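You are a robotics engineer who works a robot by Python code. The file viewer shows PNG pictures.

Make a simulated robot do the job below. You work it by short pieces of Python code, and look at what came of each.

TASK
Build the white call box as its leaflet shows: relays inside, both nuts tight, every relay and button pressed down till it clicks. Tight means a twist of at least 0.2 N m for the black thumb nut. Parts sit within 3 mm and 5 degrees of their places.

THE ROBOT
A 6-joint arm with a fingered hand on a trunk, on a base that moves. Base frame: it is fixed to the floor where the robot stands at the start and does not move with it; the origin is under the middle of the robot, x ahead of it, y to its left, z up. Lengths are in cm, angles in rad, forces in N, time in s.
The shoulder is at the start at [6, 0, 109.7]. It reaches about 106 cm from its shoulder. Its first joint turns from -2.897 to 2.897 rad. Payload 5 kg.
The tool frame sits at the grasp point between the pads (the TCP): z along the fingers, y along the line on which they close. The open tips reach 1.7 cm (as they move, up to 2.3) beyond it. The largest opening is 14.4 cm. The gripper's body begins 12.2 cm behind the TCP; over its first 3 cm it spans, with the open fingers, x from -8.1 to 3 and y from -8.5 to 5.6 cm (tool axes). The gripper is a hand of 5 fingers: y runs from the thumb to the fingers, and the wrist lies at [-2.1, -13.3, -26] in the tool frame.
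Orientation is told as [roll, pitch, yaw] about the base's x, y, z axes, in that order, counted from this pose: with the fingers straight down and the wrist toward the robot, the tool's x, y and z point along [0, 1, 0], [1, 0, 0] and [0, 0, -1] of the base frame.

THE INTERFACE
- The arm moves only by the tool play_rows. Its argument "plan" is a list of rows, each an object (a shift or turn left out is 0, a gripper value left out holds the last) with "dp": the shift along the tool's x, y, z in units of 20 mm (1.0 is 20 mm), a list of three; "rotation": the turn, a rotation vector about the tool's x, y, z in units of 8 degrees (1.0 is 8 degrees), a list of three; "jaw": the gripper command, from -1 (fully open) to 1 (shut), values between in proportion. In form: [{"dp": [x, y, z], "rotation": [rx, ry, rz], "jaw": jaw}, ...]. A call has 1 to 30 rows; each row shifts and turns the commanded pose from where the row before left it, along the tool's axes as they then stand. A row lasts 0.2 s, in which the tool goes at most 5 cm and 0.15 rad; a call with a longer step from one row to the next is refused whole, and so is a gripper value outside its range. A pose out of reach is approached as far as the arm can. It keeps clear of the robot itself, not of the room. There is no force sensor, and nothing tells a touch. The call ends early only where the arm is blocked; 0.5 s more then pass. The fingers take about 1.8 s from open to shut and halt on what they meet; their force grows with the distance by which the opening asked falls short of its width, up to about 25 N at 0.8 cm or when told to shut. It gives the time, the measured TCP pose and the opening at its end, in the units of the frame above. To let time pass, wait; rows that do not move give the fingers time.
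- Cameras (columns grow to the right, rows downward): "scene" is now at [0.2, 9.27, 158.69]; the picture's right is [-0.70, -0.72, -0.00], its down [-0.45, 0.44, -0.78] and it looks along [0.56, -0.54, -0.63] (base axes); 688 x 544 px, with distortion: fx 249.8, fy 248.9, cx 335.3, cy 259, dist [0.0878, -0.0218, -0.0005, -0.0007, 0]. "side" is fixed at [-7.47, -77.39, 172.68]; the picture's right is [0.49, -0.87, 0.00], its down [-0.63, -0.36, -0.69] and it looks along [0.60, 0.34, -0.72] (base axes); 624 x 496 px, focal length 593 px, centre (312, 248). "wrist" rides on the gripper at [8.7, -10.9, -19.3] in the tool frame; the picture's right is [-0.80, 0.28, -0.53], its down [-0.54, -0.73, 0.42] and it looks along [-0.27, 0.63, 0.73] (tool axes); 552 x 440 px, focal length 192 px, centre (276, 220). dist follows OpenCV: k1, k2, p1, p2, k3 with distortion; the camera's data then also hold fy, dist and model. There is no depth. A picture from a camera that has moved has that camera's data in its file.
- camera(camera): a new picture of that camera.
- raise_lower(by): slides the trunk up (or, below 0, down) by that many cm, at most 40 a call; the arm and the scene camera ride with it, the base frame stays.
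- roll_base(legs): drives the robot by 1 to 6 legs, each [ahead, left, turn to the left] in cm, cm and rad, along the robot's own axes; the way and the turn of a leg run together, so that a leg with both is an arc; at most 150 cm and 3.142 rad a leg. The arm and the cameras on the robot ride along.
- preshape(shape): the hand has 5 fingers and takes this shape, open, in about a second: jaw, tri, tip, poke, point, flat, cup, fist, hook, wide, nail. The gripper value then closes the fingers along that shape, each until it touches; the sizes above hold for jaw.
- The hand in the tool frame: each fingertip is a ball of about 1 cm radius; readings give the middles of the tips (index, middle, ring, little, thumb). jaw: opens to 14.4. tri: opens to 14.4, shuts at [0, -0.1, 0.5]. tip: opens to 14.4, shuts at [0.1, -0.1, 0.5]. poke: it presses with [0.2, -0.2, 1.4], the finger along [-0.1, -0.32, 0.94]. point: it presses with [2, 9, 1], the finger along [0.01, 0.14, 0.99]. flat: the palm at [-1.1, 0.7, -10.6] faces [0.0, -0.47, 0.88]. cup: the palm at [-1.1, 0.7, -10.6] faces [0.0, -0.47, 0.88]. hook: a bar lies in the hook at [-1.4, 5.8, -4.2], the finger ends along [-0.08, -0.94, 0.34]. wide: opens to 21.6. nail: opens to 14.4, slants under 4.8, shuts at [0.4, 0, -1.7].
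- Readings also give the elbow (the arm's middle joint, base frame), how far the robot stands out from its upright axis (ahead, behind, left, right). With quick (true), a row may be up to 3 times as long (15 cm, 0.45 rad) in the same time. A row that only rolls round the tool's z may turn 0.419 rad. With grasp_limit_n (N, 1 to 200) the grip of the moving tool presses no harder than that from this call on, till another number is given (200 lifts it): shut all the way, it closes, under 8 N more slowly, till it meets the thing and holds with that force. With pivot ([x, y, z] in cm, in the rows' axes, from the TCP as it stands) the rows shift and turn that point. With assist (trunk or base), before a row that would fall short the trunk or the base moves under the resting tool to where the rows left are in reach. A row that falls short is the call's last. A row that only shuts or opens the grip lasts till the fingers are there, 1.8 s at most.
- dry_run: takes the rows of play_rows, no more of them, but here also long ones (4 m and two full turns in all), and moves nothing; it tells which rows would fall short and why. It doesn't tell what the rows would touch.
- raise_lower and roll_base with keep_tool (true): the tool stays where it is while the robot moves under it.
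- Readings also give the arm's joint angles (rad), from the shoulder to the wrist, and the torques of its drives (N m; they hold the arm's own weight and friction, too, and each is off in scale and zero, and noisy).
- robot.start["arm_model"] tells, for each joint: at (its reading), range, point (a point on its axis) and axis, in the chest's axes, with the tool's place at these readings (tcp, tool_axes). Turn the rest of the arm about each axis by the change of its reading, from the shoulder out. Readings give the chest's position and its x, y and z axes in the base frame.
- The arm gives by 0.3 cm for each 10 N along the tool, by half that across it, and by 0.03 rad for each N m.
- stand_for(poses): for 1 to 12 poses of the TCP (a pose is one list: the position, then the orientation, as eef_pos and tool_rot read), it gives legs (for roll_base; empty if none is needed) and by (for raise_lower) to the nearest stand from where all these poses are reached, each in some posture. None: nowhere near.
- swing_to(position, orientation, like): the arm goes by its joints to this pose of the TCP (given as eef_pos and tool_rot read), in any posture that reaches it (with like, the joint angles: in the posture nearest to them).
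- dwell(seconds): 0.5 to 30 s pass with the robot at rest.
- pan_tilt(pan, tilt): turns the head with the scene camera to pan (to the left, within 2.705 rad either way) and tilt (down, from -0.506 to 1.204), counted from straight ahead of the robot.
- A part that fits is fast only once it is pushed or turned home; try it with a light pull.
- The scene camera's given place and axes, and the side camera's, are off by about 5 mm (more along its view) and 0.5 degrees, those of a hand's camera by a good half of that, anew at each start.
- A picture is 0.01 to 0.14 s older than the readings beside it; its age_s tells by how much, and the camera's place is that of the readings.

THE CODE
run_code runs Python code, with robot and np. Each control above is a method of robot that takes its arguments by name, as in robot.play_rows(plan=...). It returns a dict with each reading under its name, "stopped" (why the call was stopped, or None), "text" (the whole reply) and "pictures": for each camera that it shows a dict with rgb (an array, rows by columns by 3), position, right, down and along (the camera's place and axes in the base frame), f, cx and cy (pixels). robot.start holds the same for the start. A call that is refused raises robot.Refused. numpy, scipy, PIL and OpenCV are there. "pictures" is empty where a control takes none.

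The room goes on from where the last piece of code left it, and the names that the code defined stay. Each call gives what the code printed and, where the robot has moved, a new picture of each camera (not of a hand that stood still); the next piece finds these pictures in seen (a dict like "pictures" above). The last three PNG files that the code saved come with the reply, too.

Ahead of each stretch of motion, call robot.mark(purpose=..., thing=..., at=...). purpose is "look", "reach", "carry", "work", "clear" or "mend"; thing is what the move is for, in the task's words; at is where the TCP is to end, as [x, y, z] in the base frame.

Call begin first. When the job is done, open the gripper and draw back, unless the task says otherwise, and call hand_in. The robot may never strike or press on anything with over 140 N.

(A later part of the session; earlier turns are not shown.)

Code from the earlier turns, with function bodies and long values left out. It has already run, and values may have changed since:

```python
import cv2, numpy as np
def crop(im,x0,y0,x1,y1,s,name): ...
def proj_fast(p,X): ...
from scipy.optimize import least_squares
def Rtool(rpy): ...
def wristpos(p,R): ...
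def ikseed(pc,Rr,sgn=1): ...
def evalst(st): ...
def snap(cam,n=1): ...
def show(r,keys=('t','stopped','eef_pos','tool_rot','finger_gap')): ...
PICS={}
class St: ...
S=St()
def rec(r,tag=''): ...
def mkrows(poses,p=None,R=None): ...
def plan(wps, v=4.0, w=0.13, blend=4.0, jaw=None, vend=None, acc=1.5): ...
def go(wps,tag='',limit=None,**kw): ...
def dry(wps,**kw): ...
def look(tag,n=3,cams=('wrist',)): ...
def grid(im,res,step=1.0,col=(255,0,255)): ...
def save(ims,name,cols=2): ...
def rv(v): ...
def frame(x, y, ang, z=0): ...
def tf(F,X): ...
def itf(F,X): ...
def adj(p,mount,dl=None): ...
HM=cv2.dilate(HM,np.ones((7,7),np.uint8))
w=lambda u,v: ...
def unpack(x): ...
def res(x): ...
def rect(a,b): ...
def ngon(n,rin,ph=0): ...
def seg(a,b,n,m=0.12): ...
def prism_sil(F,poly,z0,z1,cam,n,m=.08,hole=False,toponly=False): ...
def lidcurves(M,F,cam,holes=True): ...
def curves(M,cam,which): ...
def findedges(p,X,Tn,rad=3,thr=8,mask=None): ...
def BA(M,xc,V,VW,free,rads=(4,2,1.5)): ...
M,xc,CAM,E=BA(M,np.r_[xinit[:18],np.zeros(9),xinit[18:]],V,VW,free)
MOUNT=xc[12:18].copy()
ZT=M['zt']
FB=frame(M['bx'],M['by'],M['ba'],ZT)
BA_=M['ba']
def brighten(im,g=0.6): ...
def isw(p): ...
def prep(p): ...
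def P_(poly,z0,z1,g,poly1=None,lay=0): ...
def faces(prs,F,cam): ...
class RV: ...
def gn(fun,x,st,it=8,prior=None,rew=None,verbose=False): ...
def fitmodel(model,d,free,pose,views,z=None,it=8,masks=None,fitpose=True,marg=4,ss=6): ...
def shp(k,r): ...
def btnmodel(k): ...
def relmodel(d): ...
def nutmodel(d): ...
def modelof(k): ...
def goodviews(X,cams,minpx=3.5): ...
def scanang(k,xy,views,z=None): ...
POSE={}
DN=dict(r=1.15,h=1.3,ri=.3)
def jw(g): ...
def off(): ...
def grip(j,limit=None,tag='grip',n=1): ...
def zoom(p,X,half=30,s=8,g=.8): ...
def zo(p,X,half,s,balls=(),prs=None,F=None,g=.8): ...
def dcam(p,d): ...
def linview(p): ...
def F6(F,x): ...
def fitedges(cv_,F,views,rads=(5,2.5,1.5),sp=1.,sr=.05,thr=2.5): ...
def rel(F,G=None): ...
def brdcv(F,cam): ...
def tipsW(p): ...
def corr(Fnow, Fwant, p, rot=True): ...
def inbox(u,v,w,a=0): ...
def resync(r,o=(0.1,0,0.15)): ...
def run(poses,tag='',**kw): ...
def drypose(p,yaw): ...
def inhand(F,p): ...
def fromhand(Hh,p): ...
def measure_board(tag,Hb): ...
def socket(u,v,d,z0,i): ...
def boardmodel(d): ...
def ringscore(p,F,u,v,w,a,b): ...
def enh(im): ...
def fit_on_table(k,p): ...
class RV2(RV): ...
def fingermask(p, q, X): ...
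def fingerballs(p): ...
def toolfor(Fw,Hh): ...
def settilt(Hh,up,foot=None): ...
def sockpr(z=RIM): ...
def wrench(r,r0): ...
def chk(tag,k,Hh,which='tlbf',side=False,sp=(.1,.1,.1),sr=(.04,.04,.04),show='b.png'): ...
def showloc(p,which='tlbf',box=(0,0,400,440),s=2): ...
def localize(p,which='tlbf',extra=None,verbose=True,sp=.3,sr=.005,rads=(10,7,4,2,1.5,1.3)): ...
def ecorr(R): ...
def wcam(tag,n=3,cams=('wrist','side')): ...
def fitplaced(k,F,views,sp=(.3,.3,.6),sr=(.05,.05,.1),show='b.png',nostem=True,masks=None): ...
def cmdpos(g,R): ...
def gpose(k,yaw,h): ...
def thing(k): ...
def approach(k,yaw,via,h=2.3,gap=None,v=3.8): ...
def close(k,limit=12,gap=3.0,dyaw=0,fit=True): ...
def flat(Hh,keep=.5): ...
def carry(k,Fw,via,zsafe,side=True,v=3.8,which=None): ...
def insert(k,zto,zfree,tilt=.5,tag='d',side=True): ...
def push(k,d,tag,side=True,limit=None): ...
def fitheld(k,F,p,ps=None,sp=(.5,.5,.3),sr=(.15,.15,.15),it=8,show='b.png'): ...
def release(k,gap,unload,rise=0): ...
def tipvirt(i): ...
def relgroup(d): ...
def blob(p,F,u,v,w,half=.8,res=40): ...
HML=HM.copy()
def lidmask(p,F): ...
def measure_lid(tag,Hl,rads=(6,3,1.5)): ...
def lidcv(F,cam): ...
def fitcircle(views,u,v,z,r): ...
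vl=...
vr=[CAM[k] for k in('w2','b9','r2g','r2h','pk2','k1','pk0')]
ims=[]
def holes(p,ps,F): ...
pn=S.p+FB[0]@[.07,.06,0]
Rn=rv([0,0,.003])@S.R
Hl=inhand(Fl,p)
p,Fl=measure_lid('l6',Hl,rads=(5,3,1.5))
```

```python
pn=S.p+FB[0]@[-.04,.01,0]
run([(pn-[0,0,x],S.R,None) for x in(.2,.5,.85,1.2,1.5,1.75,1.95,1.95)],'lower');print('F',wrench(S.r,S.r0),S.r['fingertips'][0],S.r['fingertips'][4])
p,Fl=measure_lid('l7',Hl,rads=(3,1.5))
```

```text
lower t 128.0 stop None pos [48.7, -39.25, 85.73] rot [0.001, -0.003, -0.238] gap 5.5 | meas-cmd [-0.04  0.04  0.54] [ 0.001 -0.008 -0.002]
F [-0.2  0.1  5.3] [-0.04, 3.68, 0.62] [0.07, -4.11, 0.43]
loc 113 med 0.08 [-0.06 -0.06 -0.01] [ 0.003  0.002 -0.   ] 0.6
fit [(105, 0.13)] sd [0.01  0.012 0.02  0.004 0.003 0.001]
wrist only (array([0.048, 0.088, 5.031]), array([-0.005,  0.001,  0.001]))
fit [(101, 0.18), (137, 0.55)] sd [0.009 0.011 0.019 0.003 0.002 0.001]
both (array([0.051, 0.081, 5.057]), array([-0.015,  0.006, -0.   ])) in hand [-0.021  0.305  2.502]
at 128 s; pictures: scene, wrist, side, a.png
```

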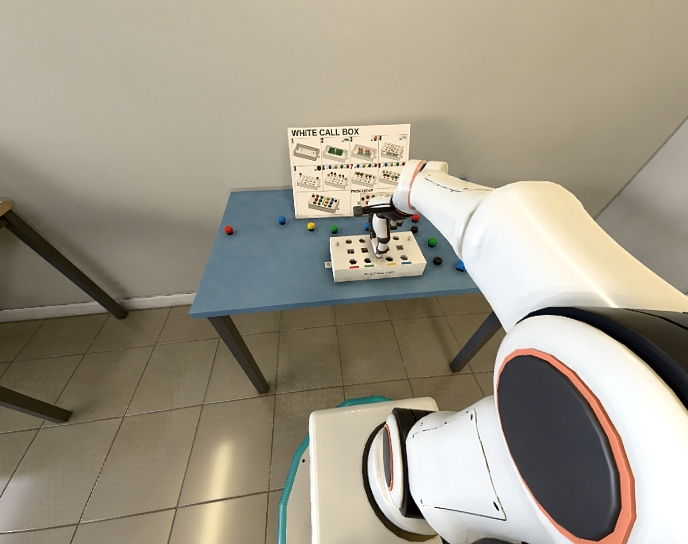

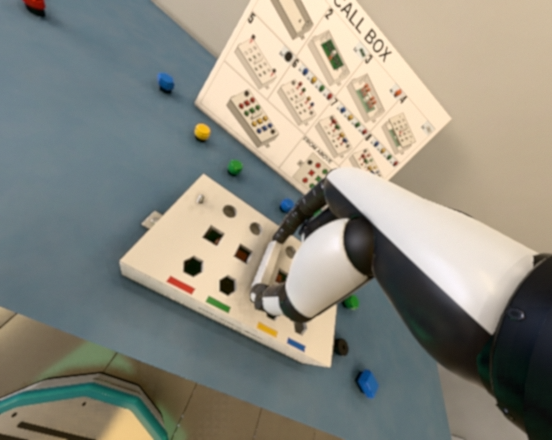

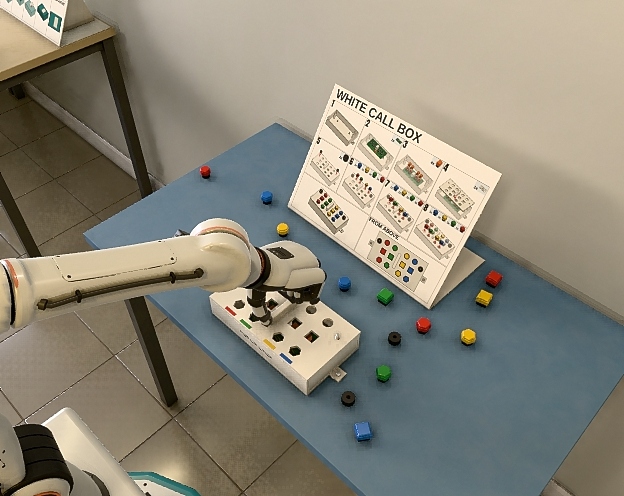

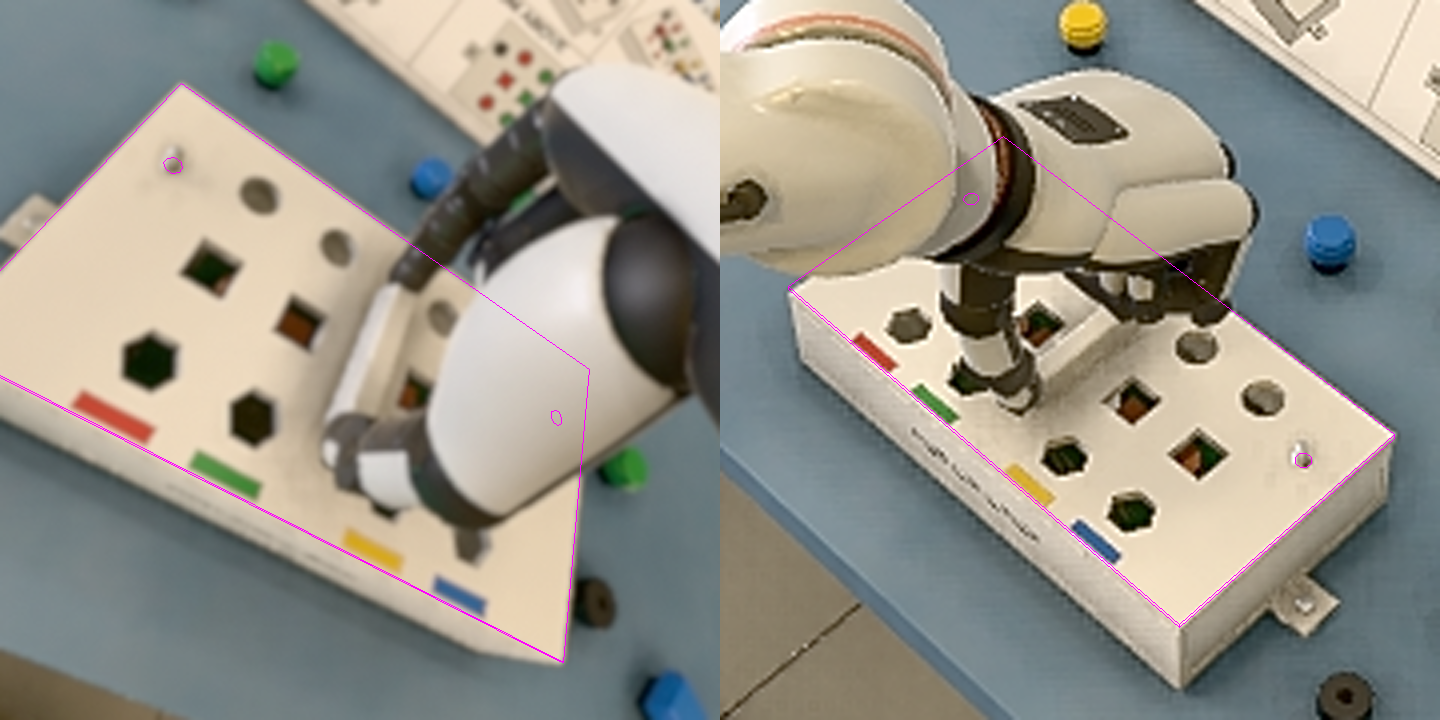

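```python
robot.mark(purpose='clear',thing='lid',at=[47,-46,91])
pn=S.p.copy();run([(pn+[0,0,.3],S.R,None),(pn+[0,0,.3],S.R,jw(8.6))],'open')
go([(S.p+[0,0,3.6],None),((45,-50,90),-0.3)],v=3,tag='up',blend=1.5)
p=wcam('l8',4);p['mask']=HML|HM;ps=CAM['l8_s'];sc1=snap('scene',4)
crop(ps['rgb'],200,250,370,410,7,'a.png');crop(p['rgb'],0,120,330,400,4,'b.png');crop(sc1['rgb'],320,220,440,295,9,'c.png')
```

```text
open t 129.9 stop None pos [48.58, -39.31, 85.68] rot [-0.001, 0.001, -0.233] gap 8.57 | meas-cmd [-0.16 -0.02  0.19] [ 0.    -0.003  0.003]
up t 131.8 stop None pos [44.93, -49.98, 90.26] rot [0.005, -0.003, -0.3] gap 8.57 | meas-cmd [-0.07  0.02  0.26] [ 0.004 -0.004  0.   ]
at 132 s; pictures: scene, wrist, side, a.png, b.png, c.png
```

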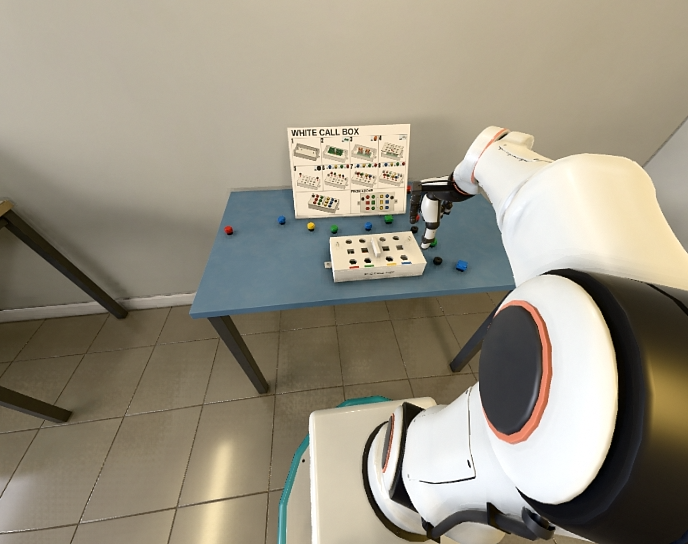

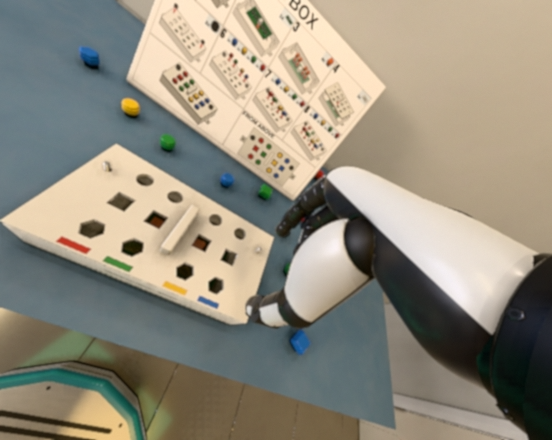

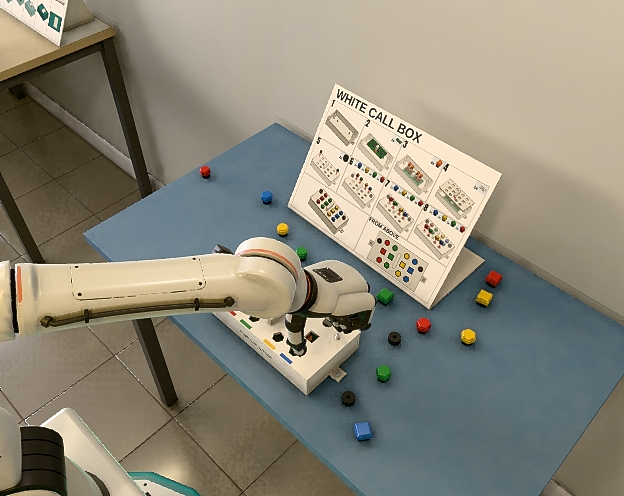

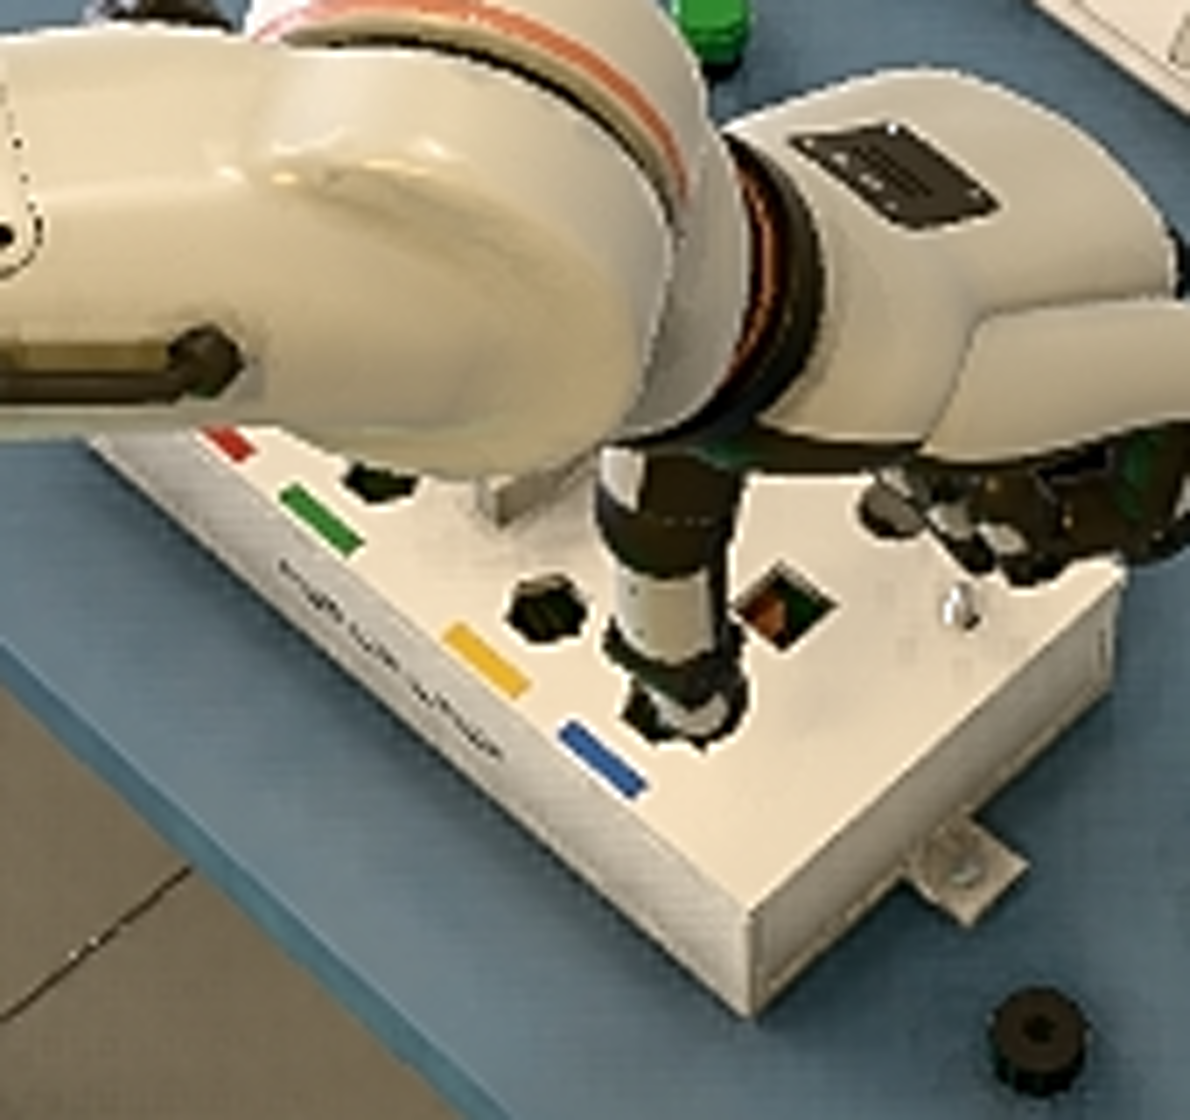

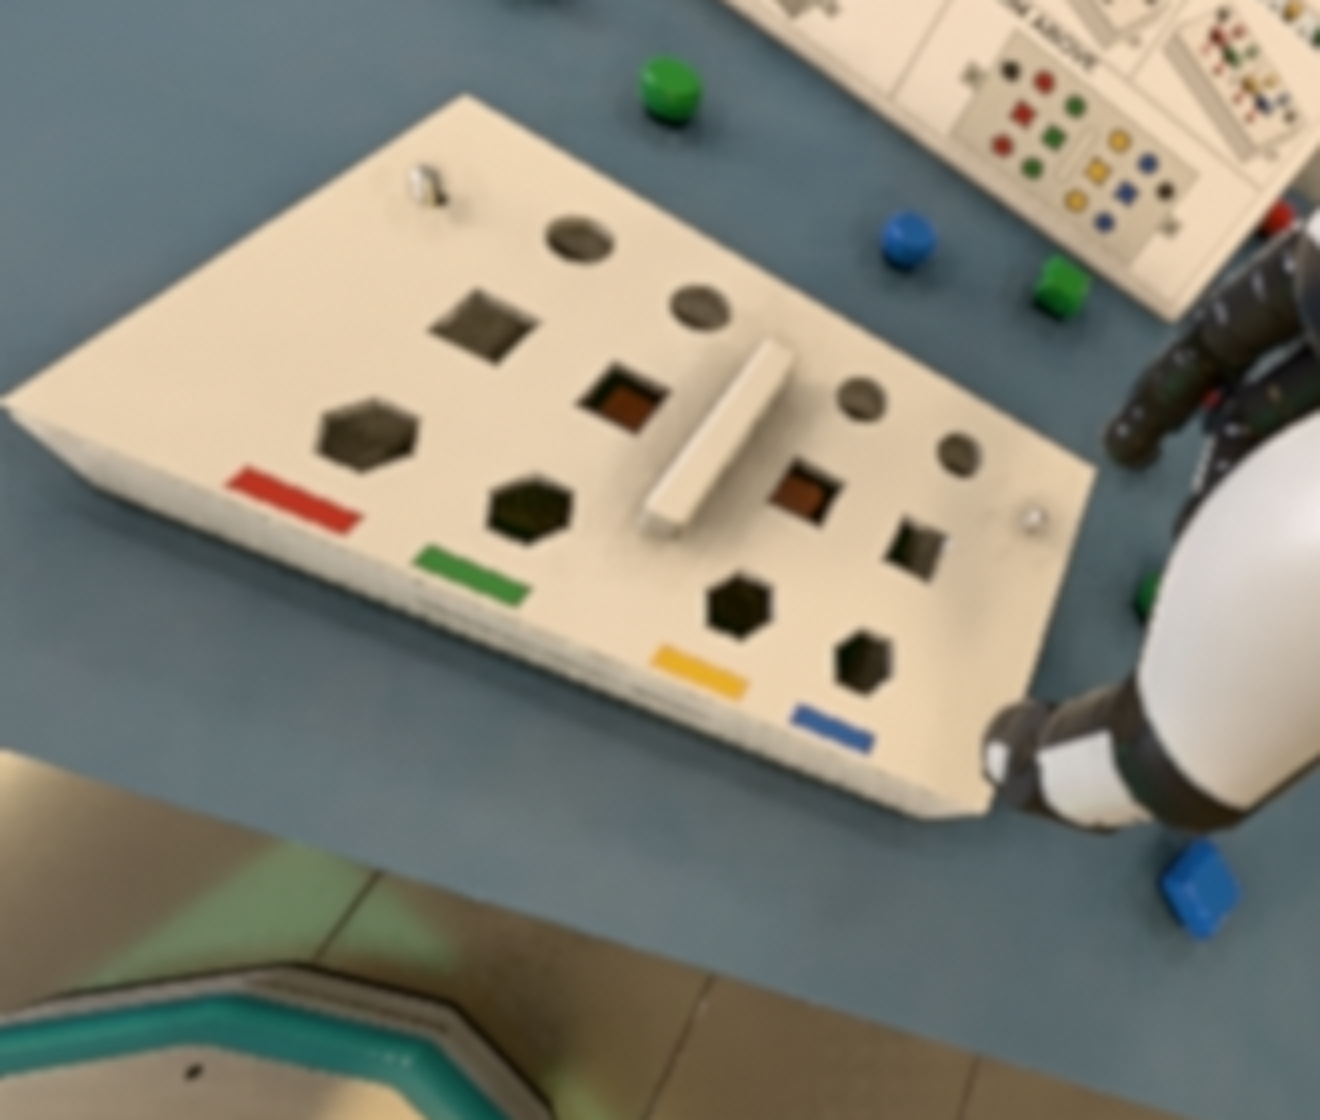

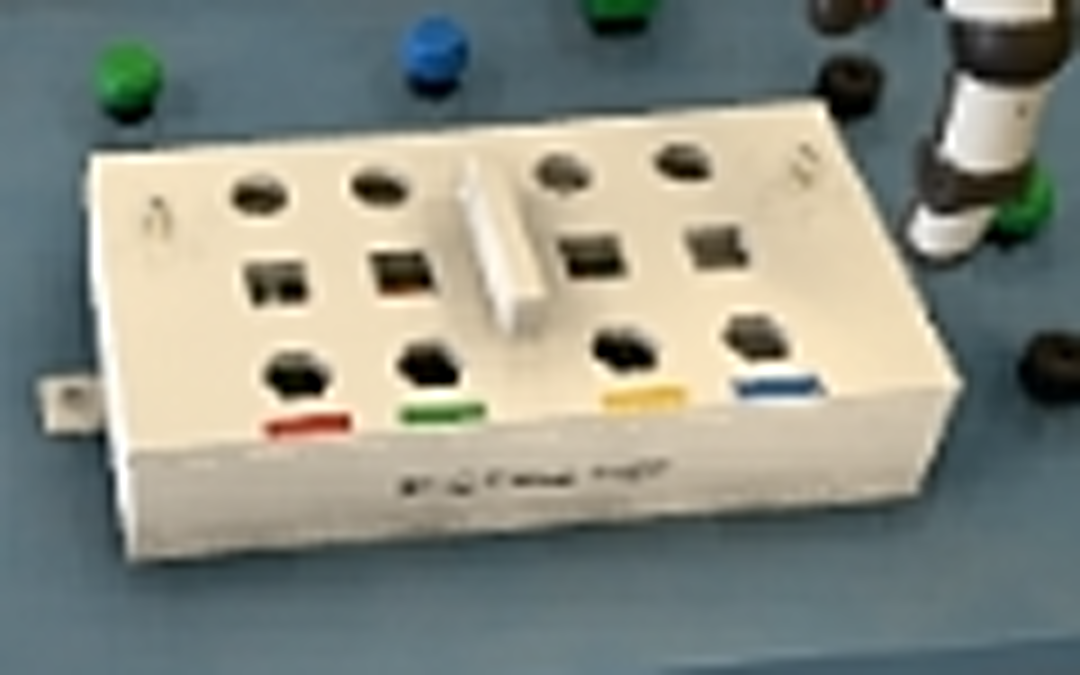

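```python
M.update(Lu=0.03,Lv=0.04,La=0.,Lz=5.25,hr=1.03,hs=1.04,hh=1.04)
COL={'red':-7.51,'grn':-3.21,'yel':3.21,'blu':7.51};ROW={'R':4.31,'S':0,'H':-4.31};FILLED=set()
def FLid(M): return (FB[0]@rv([0,0,M['La']]),tf(FB,[M['Lu'],M['Lv'],M['Lz']])[0])
_curves=curves
def curves(M,cam,which):
    o=[_curves(M,cam,which.replace('L',''))] if which.replace('L','') else []
    if 'L' in which:
        F=FLid(M);c=itf(F,cam)[0];poly=rect(13.2,7.)
        for i,n in enumerate((30,16,30,16)):
            a,b=poly[i],poly[(i+1)%4];front=np.array([b[1]-a[1],a[0]-b[0]])@(c[:2]-(a+b)/2)>0
            G,z=(FB,0) if front else (F,0);P,T_=seg(np.r_[a,z],np.r_[b,z],n,.04);o.append((tf(G,P),T_@G[0].T))
        for cn,u in COL.items():
            for s_,pl,n,m_ in(('R',ngon(12,M['hr']),1,.5),('S',ngon(4,M['hs']),3,.3),('H',ngon(6,M['hh'],np.pi/6),2,.35)):
                P,T_=prism_sil(F,pl+[u,ROW[s_]],-.5,0,cam,n,m_,True,True)
                if cn+s_ in FILLED: P=P*0+1e4
                o.append((P,T_))
            o.append(prism_sil(F,rect(1.35,.35)+[u,-6.45],0,0,cam,[3,1,3,1],.35) if False else (np.zeros((0,3)),np.zeros((0,3))))
    return np.vstack([a for a,b in o]),np.vstack([b for a,b in o])
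def refitlid(wv,sv,free=('Lu','Lv','La','Lz','hr','hs','hh')):
    x=np.r_[[M[k] for k in free],np.zeros(6*len(wv)),.6,.2];n=len(free)
    def un(x):
        m=dict(M);m.update(zip(free,x[:n]));return m,[dcam(p,x[n+6*i:n+6*i+6]) for i,p in enumerate(wv)]+sv
    for rad in(3,1.5,1.3):
        m,cs=un(x);Xs=[curves(m,p['position'],'tfL') for p in cs];Es=[findedges(p,*X,rad,mask=p.get('mask')) for p,X in zip(cs,Xs)];cp=[p['position'] for p in cs]
        def f(x,raw=False):
            m,cs=un(x);z=[(((proj_fast(p,curves(m,c_,'tfL')[0])-e['e'])*e['n']).sum(1)-(x[-2] if isw(p) else x[-1])*e['sg'])[e['ok']] for p,e,c_ in zip(cs,Es,cp)]
            if raw: return z
            z=np.concatenate(z)/.2;return np.r_[np.sign(z)*np.sqrt(np.log1p(z*z))*.6,x[n:-2]/np.tile([.08]*3+[.003]*3,len(wv)),(x[-2]-.6)/.1,(x[-1]-.22)/.05]
        x=least_squares(f,x,x_scale='jac',max_nfev=8).x
    print(dict(zip(free,x[:n].round(3).tolist())),x[n:].round(3),[(len(z),round(float(np.median(np.abs(z))),2)) for z in f(x,True)]);return un(x)[0]
q7=adj(PICS['l7'],MOUNT);q7['mask']=HML;q8=adj(PICS['l8'],MOUNT);q8['mask']=HML|HM
def sidemask(poly): m=np.zeros((496,624),np.uint8);cv2.fillPoly(m,[np.int32(poly)],1);return m
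s7=CAM['l7_s'];s7['mask']=sidemask([(0,200),(335,215),(330,305),(280,312),(272,328),(250,326),(245,298),(0,335)]);s8=CAM['l8_s'];s8['mask']=sidemask([(0,240),(380,240),(380,335),(310,335),(310,360),(283,358),(280,322),(0,345)])
M=refitlid([q7,q8],[s7,s8])
for k in('nut1','nut2'):
    vs=[CAM['S0']]+[CAM[c] for c in(('r2g','rel4a','w1') if k=='nut1' else ('w1','rel3c','rel4c','rel4d'))]
    vs=goodviews(np.r_[POSE[k][:2],ZT+1],vs,3.);ims=[]
    d=dict(DN);d['dz']=-.2;d['h']=1.5
    pose,e,sd,rms,im=fitmodel(nutmodel,d,['r','h','ri','dz'],POSE[k],vs,marg=3);print(k,pose,POSE[k],e);save(im,'a.png' if k=='nut1' else 'b.png',3)
```

```text
{'Lu': 0.092, 'Lv': 0.052, 'La': 0.001, 'Lz': 5.117, 'hr': 1.033, 'hs': 1.029, 'hh': 1.02} [-0.077 -0.087 -0.102  0.002 -0.001  0.001  0.062  0.011  0.162  0.001  0.     0.003  0.659  0.23 ] [(207, 0.08), (297, 0.07), (284, 0.07), (210, 0.07)]
nut1 [ 56.98  -59.027  -0.053] [ 57.101 -58.983   0.   ] {'r': np.float64(1.1680747605685167), 'h': np.float64(1.3632747755305008), 'ri': np.float64(0.35327751777543315), 'dz': np.float64(0.14938890175713995)}
nut2 [ 41.332 -57.136  -0.042] [ 41.424 -57.161  -0.04 ] {'r': np.float64(1.18477478292408), 'h': np.float64(1.2935712521368743), 'ri': np.float64(0.3539067850921995), 'dz': np.float64(0.19531318474261145)}
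at 132 s; pictures: a.png, b.png
```

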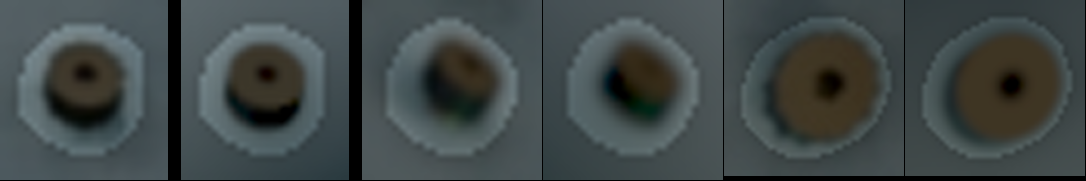

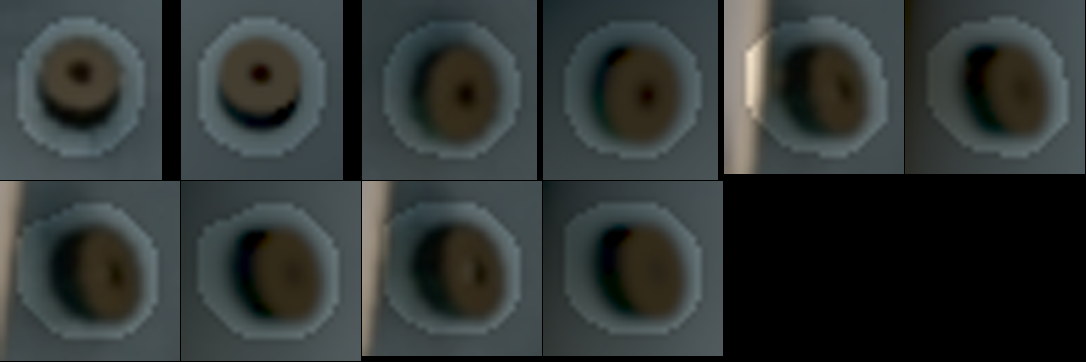

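```python
WHICH='tfL';DN=dict(r=1.18,h=1.5,ri=.36)
def nutmodel(d): return [P_(ngon(24,d['r']),.15,d['h'],'nut'),P_(ngon(12,d['ri']),d['h'],d['h'],'hole',lay=1)]
POSE['nut1']=np.array([56.98,-59.03,0]);POSE['nut2']=np.array([41.33,-57.14,0]);PIN=np.array([-.05,.3])
_loc=localize
def localize(p,which='tfL',extra=None,verbose=True,sp=.1,sr=.005,rads=(6,3.5,2,1.5,1.3)):
    x=np.r_[np.zeros(6),.62];X,Tn=curves(M,p['position'],which)
    for rad in rads:
        e=findedges(dcam(p,x),X,Tn,rad,mask=p.get('mask',HM),thr=8 if rad<3 else 14);k=e['ok']
        def f(x,raw=False):
            z=(((proj_fast(dcam(p,x),X[k])-e['e'][k])*e['n'][k]).sum(1)-x[6]*e['sg'][k])
            if raw: return z
            z=z/max(.2,rad*.25 if rad>2 else 0);return np.r_[np.sign(z)*np.sqrt(np.log1p(z*z))*.6,x[:3]/sp,x[3:6]/sr,(x[6]-.62)/.07]
        x=least_squares(f,x,x_scale=[.1]*3+[.003]*3+[.1],max_nfev=15).x
    if verbose: print('loc',k.sum(),'med %.2f'%np.median(np.abs(f(x,True))),x[:3].round(2),x[3:6].round(4),round(x[6],2))
    q=dcam(p,x);q['tcp']=(p['meas'][0]+x[:3],rv(x[3:6])@p['meas'][1]);q['d']=x;q['n']=k.sum();return q
L=approach('nut2',BA_,[((41.6,-56.5,87),BA_)],h=2.1,gap=4.0,v=2.5)
```

```text
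to nut2 t 133.9 stop None pos [40.91, -56.94, 80.51] rot [-0.001, 0.001, -0.26] gap 4.1 | meas-cmd [-0.1   0.01  0.21] [-0.001  0.001 -0.002]
loc 261 med 0.11 [ 0.07 -0.07 -0.05] [ 0.001 -0.     0.002] 0.54
nut2 pose [ 41.32  -57.035   0.149] was [ 41.33 -57.14   0.  ] in tool [-0.07  0.37  2.23] dyaw 0.149 tool yaw -0.259
at 134 s; pictures: scene, wrist, side, a.png
```

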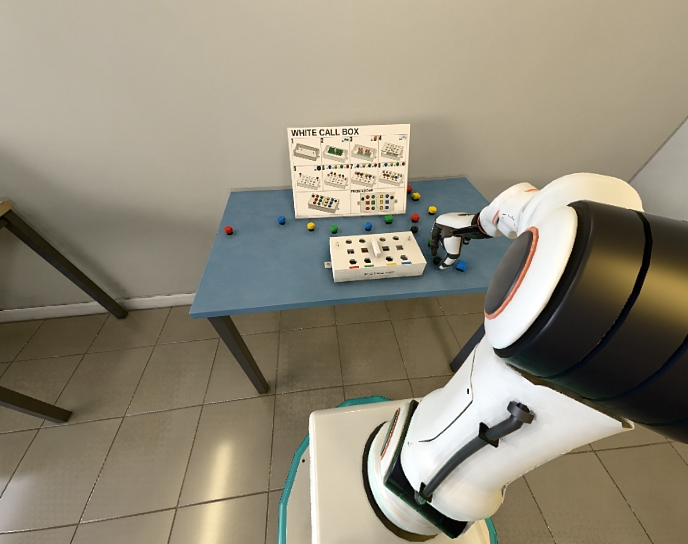

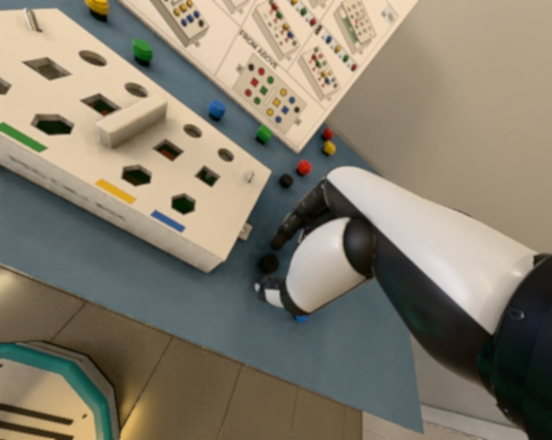

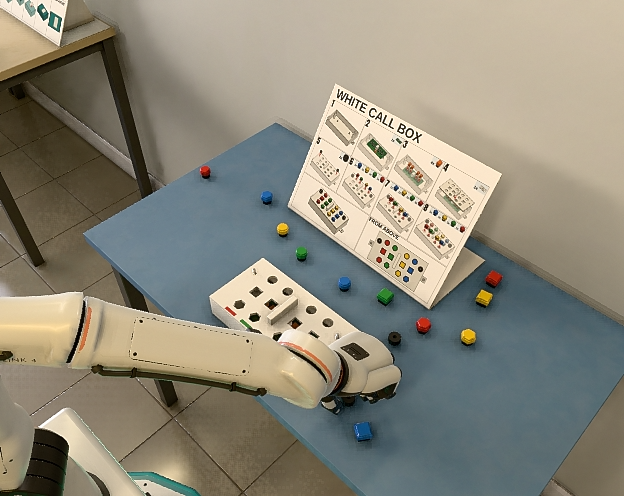

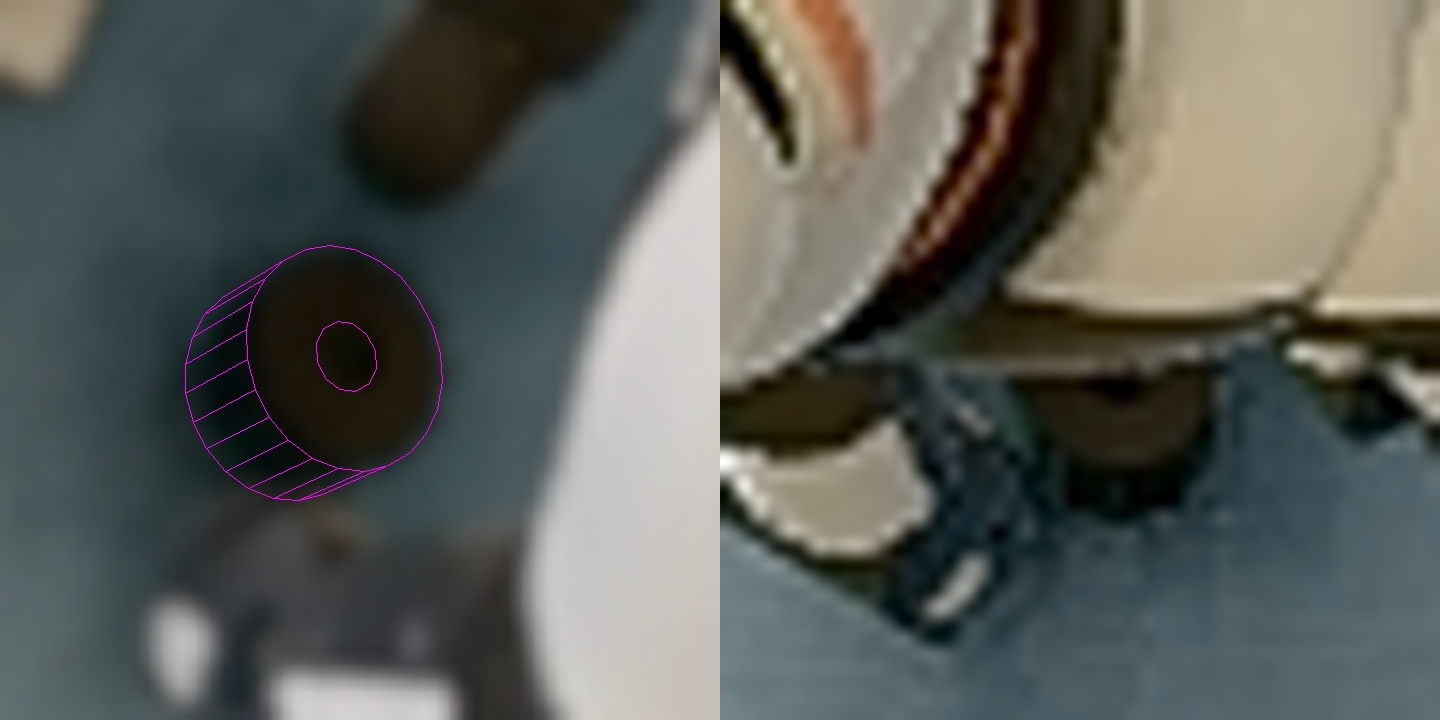

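```python
STUD={'R':(11.23,3.02),'L':(-11.21,3.02)}
S.h=2.08;S.pose[2]=BA_
close('nut2',limit=12,gap=3.3)
S.H=(Rtool([0,0,0]).T@frame(0,0,0)[0],S.H[1])
carry('nut2',inbox(*STUD['R'],7.2),[((42.5,-56,88.5),BA_)],89.2,v=2.6)
```

```text
close t 135.8 stop None pos [40.94, -56.87, 80.24] rot [-0.001, 0.001, -0.262] gap 2.1 | meas-cmd [-0.13  0.12  0.09] [-0.001  0.001 -0.004]
[0.17, 1.81, 0.63] [0.0, -2.15, 0.39]
loc 256 med 0.10 [ 0.14 -0.06  0.02] [0.002 0.001 0.001] 0.54
nut2 held: foot in tool [-0.03  0.35  2.05] up in tool [-0.009 -0.003 -1.   ] rms 0.0065 views 1
 foot z 0.0
carry t 138.0 stop None pos [48.57, -50.6, 87.66] rot [-0.003, 0.001, -0.262] gap 2.05 | meas-cmd [-0.09  0.05  0.21] [-0.003  0.002 -0.004]
[0.17, 1.81, 0.63] [0.0, -2.15, 0.39]
loc 276 med 0.10 [ 0.01 -0.08 -0.02] [0.001 0.001 0.   ] 0.66
nut2 held: foot in tool [-0.11  0.29  2.1 ] up in tool [-0.002  0.028 -1.   ] rms 0.0113 views 2
 old [11.1   2.94  7.43] up [-0.     0.003] yaw -0.003 
 new [11.18  2.88  7.38] up [0.002 0.031] yaw 0.000
 error (u,v) [-0.05 -0.14]
at 138 s; pictures: scene, wrist, side, b.png
```

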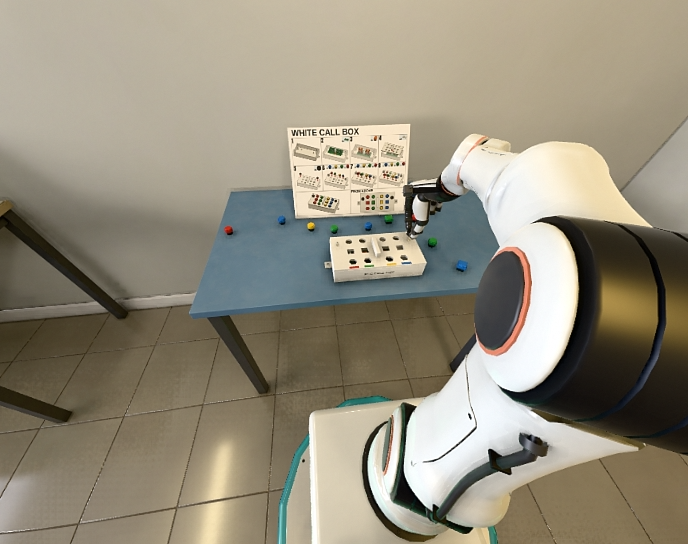

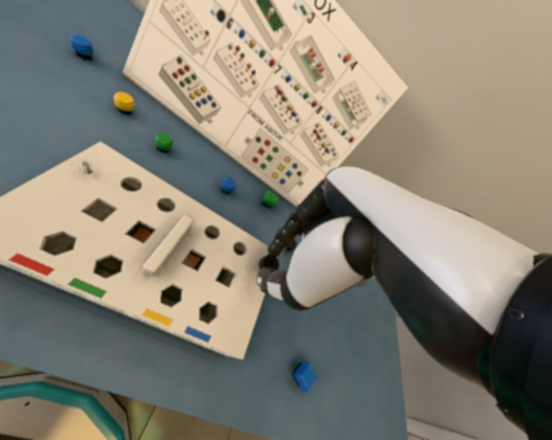

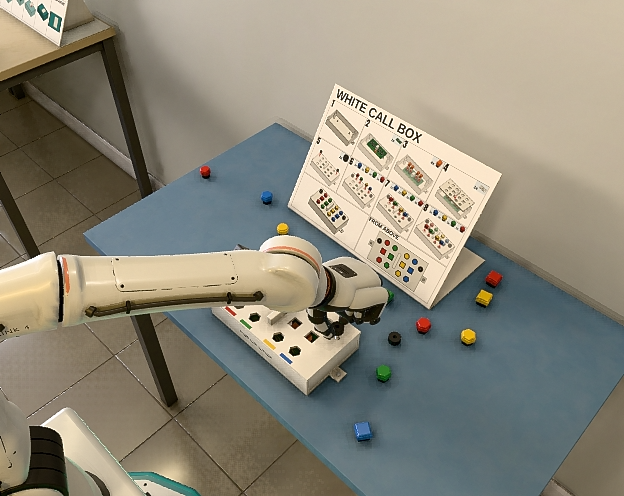

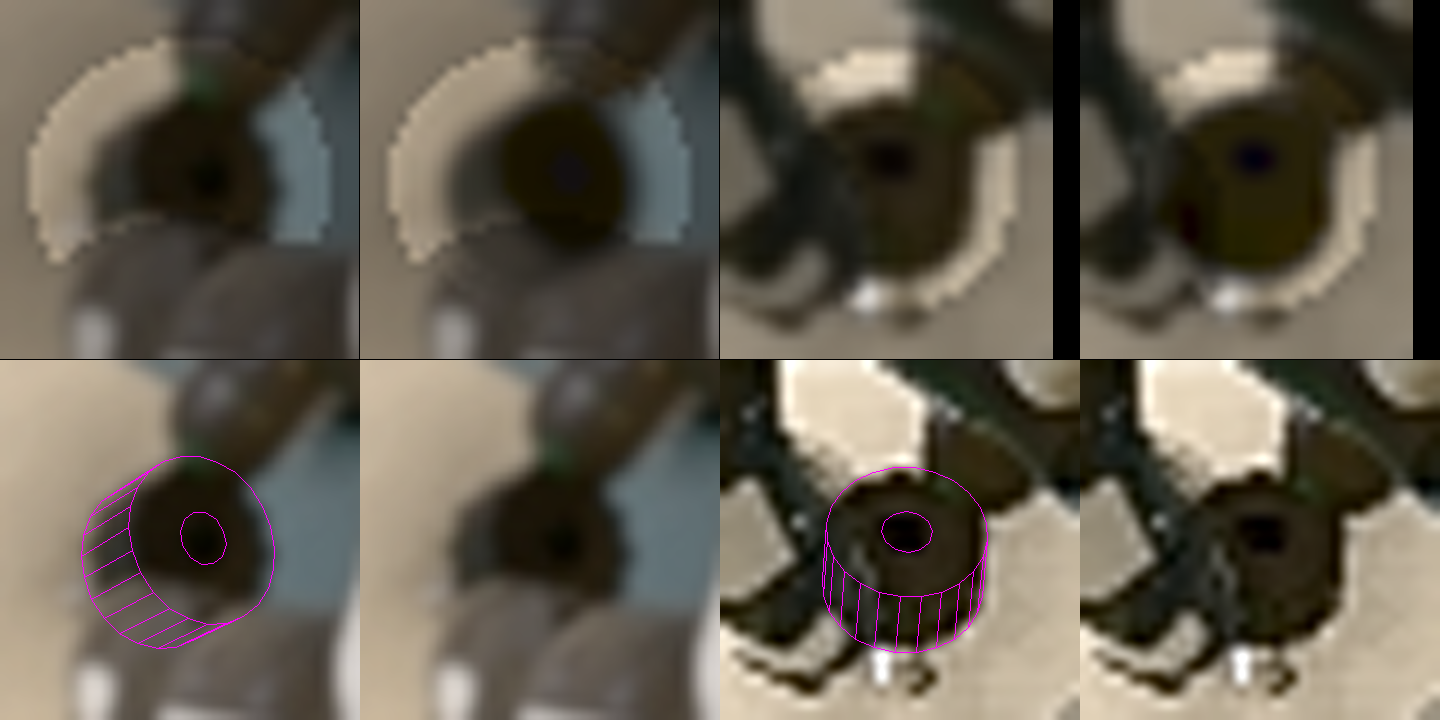

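```python
S.F=(S.F[0],(S.F[1]*2+fromhand(S.H,S.p1)[1])/3);S.H2=inhand(S.F,S.p1)
insert('nut2',6.2,6.9,tilt=0.3)
```

```text
insert t 139.4 stop None pos [48.8, -50.77, 86.41] rot [-0.002, -0.007, -0.261] gap 2.05 | meas-cmd [ 0.06 -0.02  0.16] [-0.001  0.003 -0.003]
F [-1.2 -0.8  0.5] [0.17, 1.81, 0.63]
loc 279 med 0.11 [-0.03 -0.03  0.06] [-0.001  0.001  0.001] 0.65
nut2 held: foot in tool [-0.08  0.31  2.15] up in tool [-0.03   0.035 -0.999] rms 0.0125 views 2
 old [11.22  3.01  6.15] up [0.001 0.022] yaw 0.001 
 new [11.21  3.02  6.08] up [0.029 0.029] yaw 0.006
at 139 s; pictures: scene, wrist, side, b.png
```

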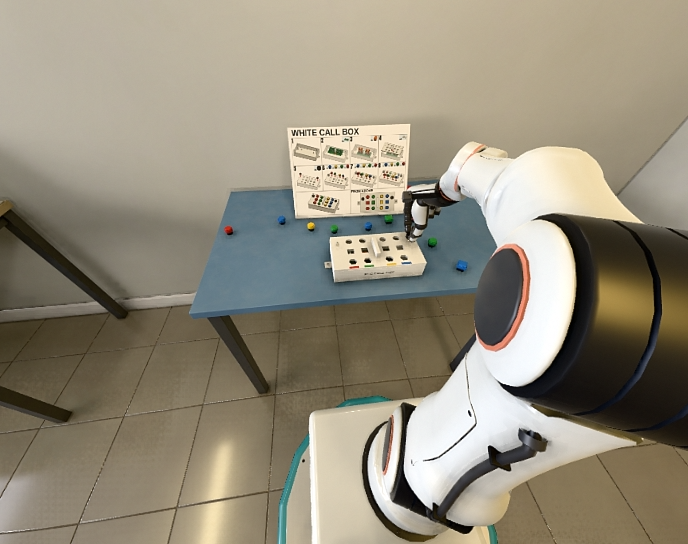

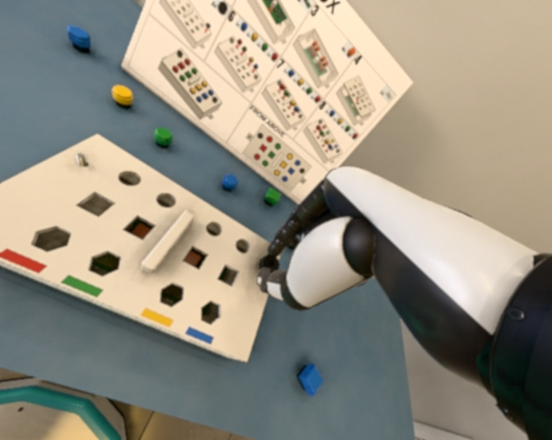

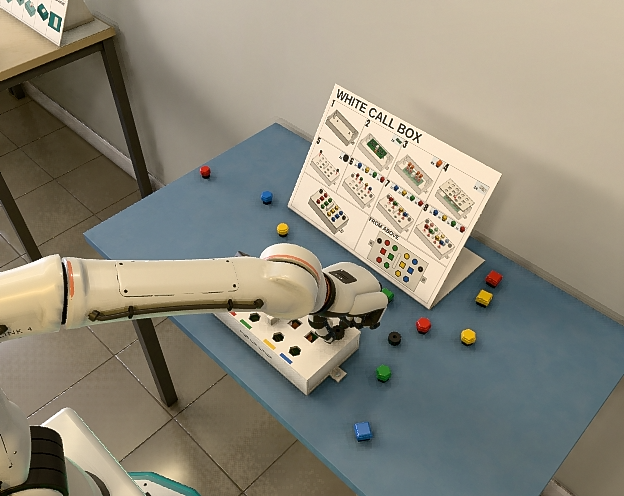

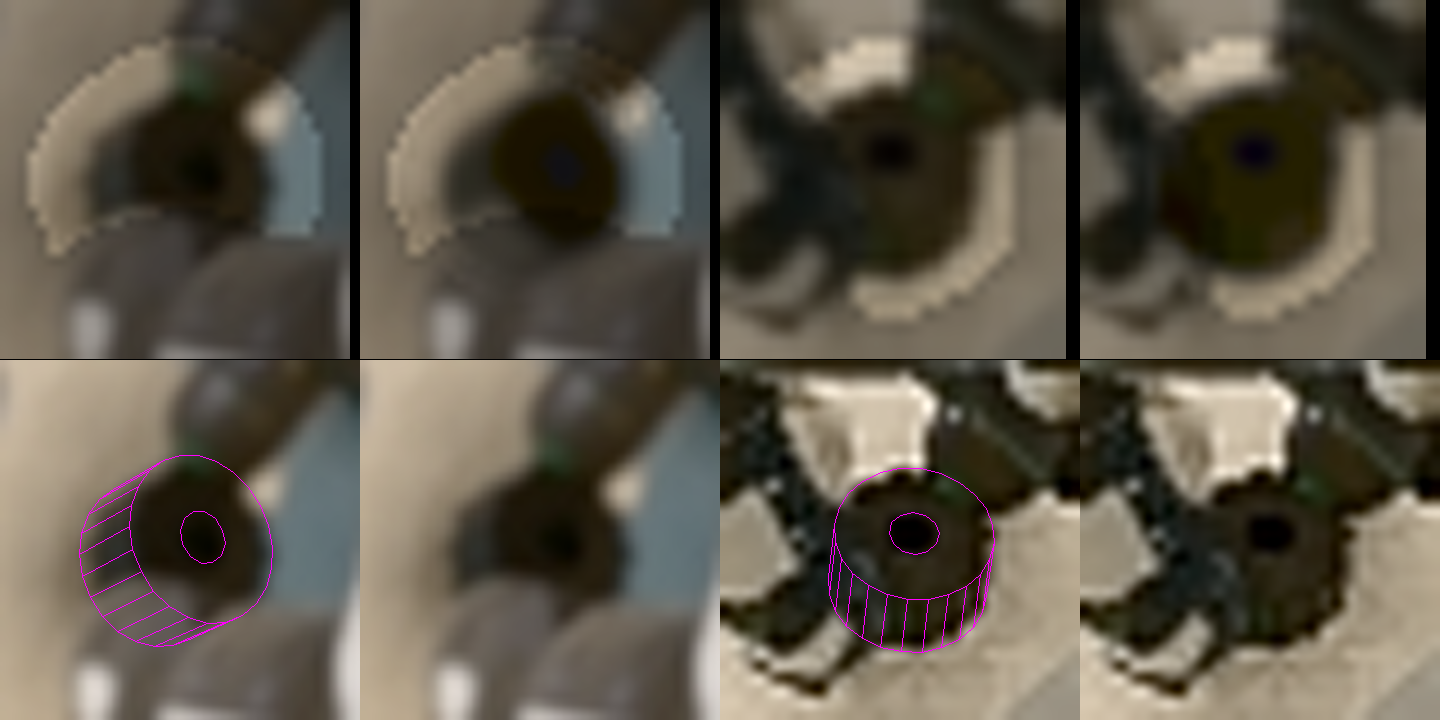

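```python
for i in range(3):
    push('nut2',.35,'e%d'%i)
    if off()[2]>.33 or wrench(S.r,S.r0)[2]>3: break
```

```text
push t 140.2 stop None pos [48.63, -50.7, 86.06] rot [-0.003, -0.006, -0.262] gap 2.03 | meas-cmd [-0.11  0.05  0.16] [-0.002  0.004 -0.004]
F [-1.  -0.3  0. ] [0.17, 1.81, 0.63] [0.01, -2.12, 0.51]
loc 275 med 0.11 [-0.06 -0.04  0.03] [ 0.002 -0.    -0.   ] 0.66
nut2 held: foot in tool [-0.08  0.31  2.15] up in tool [-0.034  0.042 -0.999] rms 0.0129 views 2
 old [11.19  3.01  5.85] up [0.001 0.023] yaw 0.000 
 new [11.18  3.    5.78] up [0.034 0.037] yaw 0.005
push t 140.8 stop None pos [48.62, -50.7, 86.01] rot [-0.002, -0.009, -0.262] gap 2.07 | meas-cmd [-0.12  0.05  0.46] [-0.001  0.001 -0.004]
F [-2.4  0.9  5.3] [0.17, 1.81, 0.63] [0.01, -2.12, 0.51]
loc 276 med 0.11 [0.16 0.08 0.08] [ 0.002 -0.001  0.002] 0.65
nut2 held: foot in tool [-0.08  0.33  2.08] up in tool [-0.009  0.022 -1.   ] rms 0.0117 views 2
 old [11.2   3.03  5.76] up [0.001 0.02 ] yaw 0.000 
 new [11.2   3.04  5.76] up [0.007 0.014] yaw 0.010
at 141 s; pictures: scene, wrist, side, b.png
```

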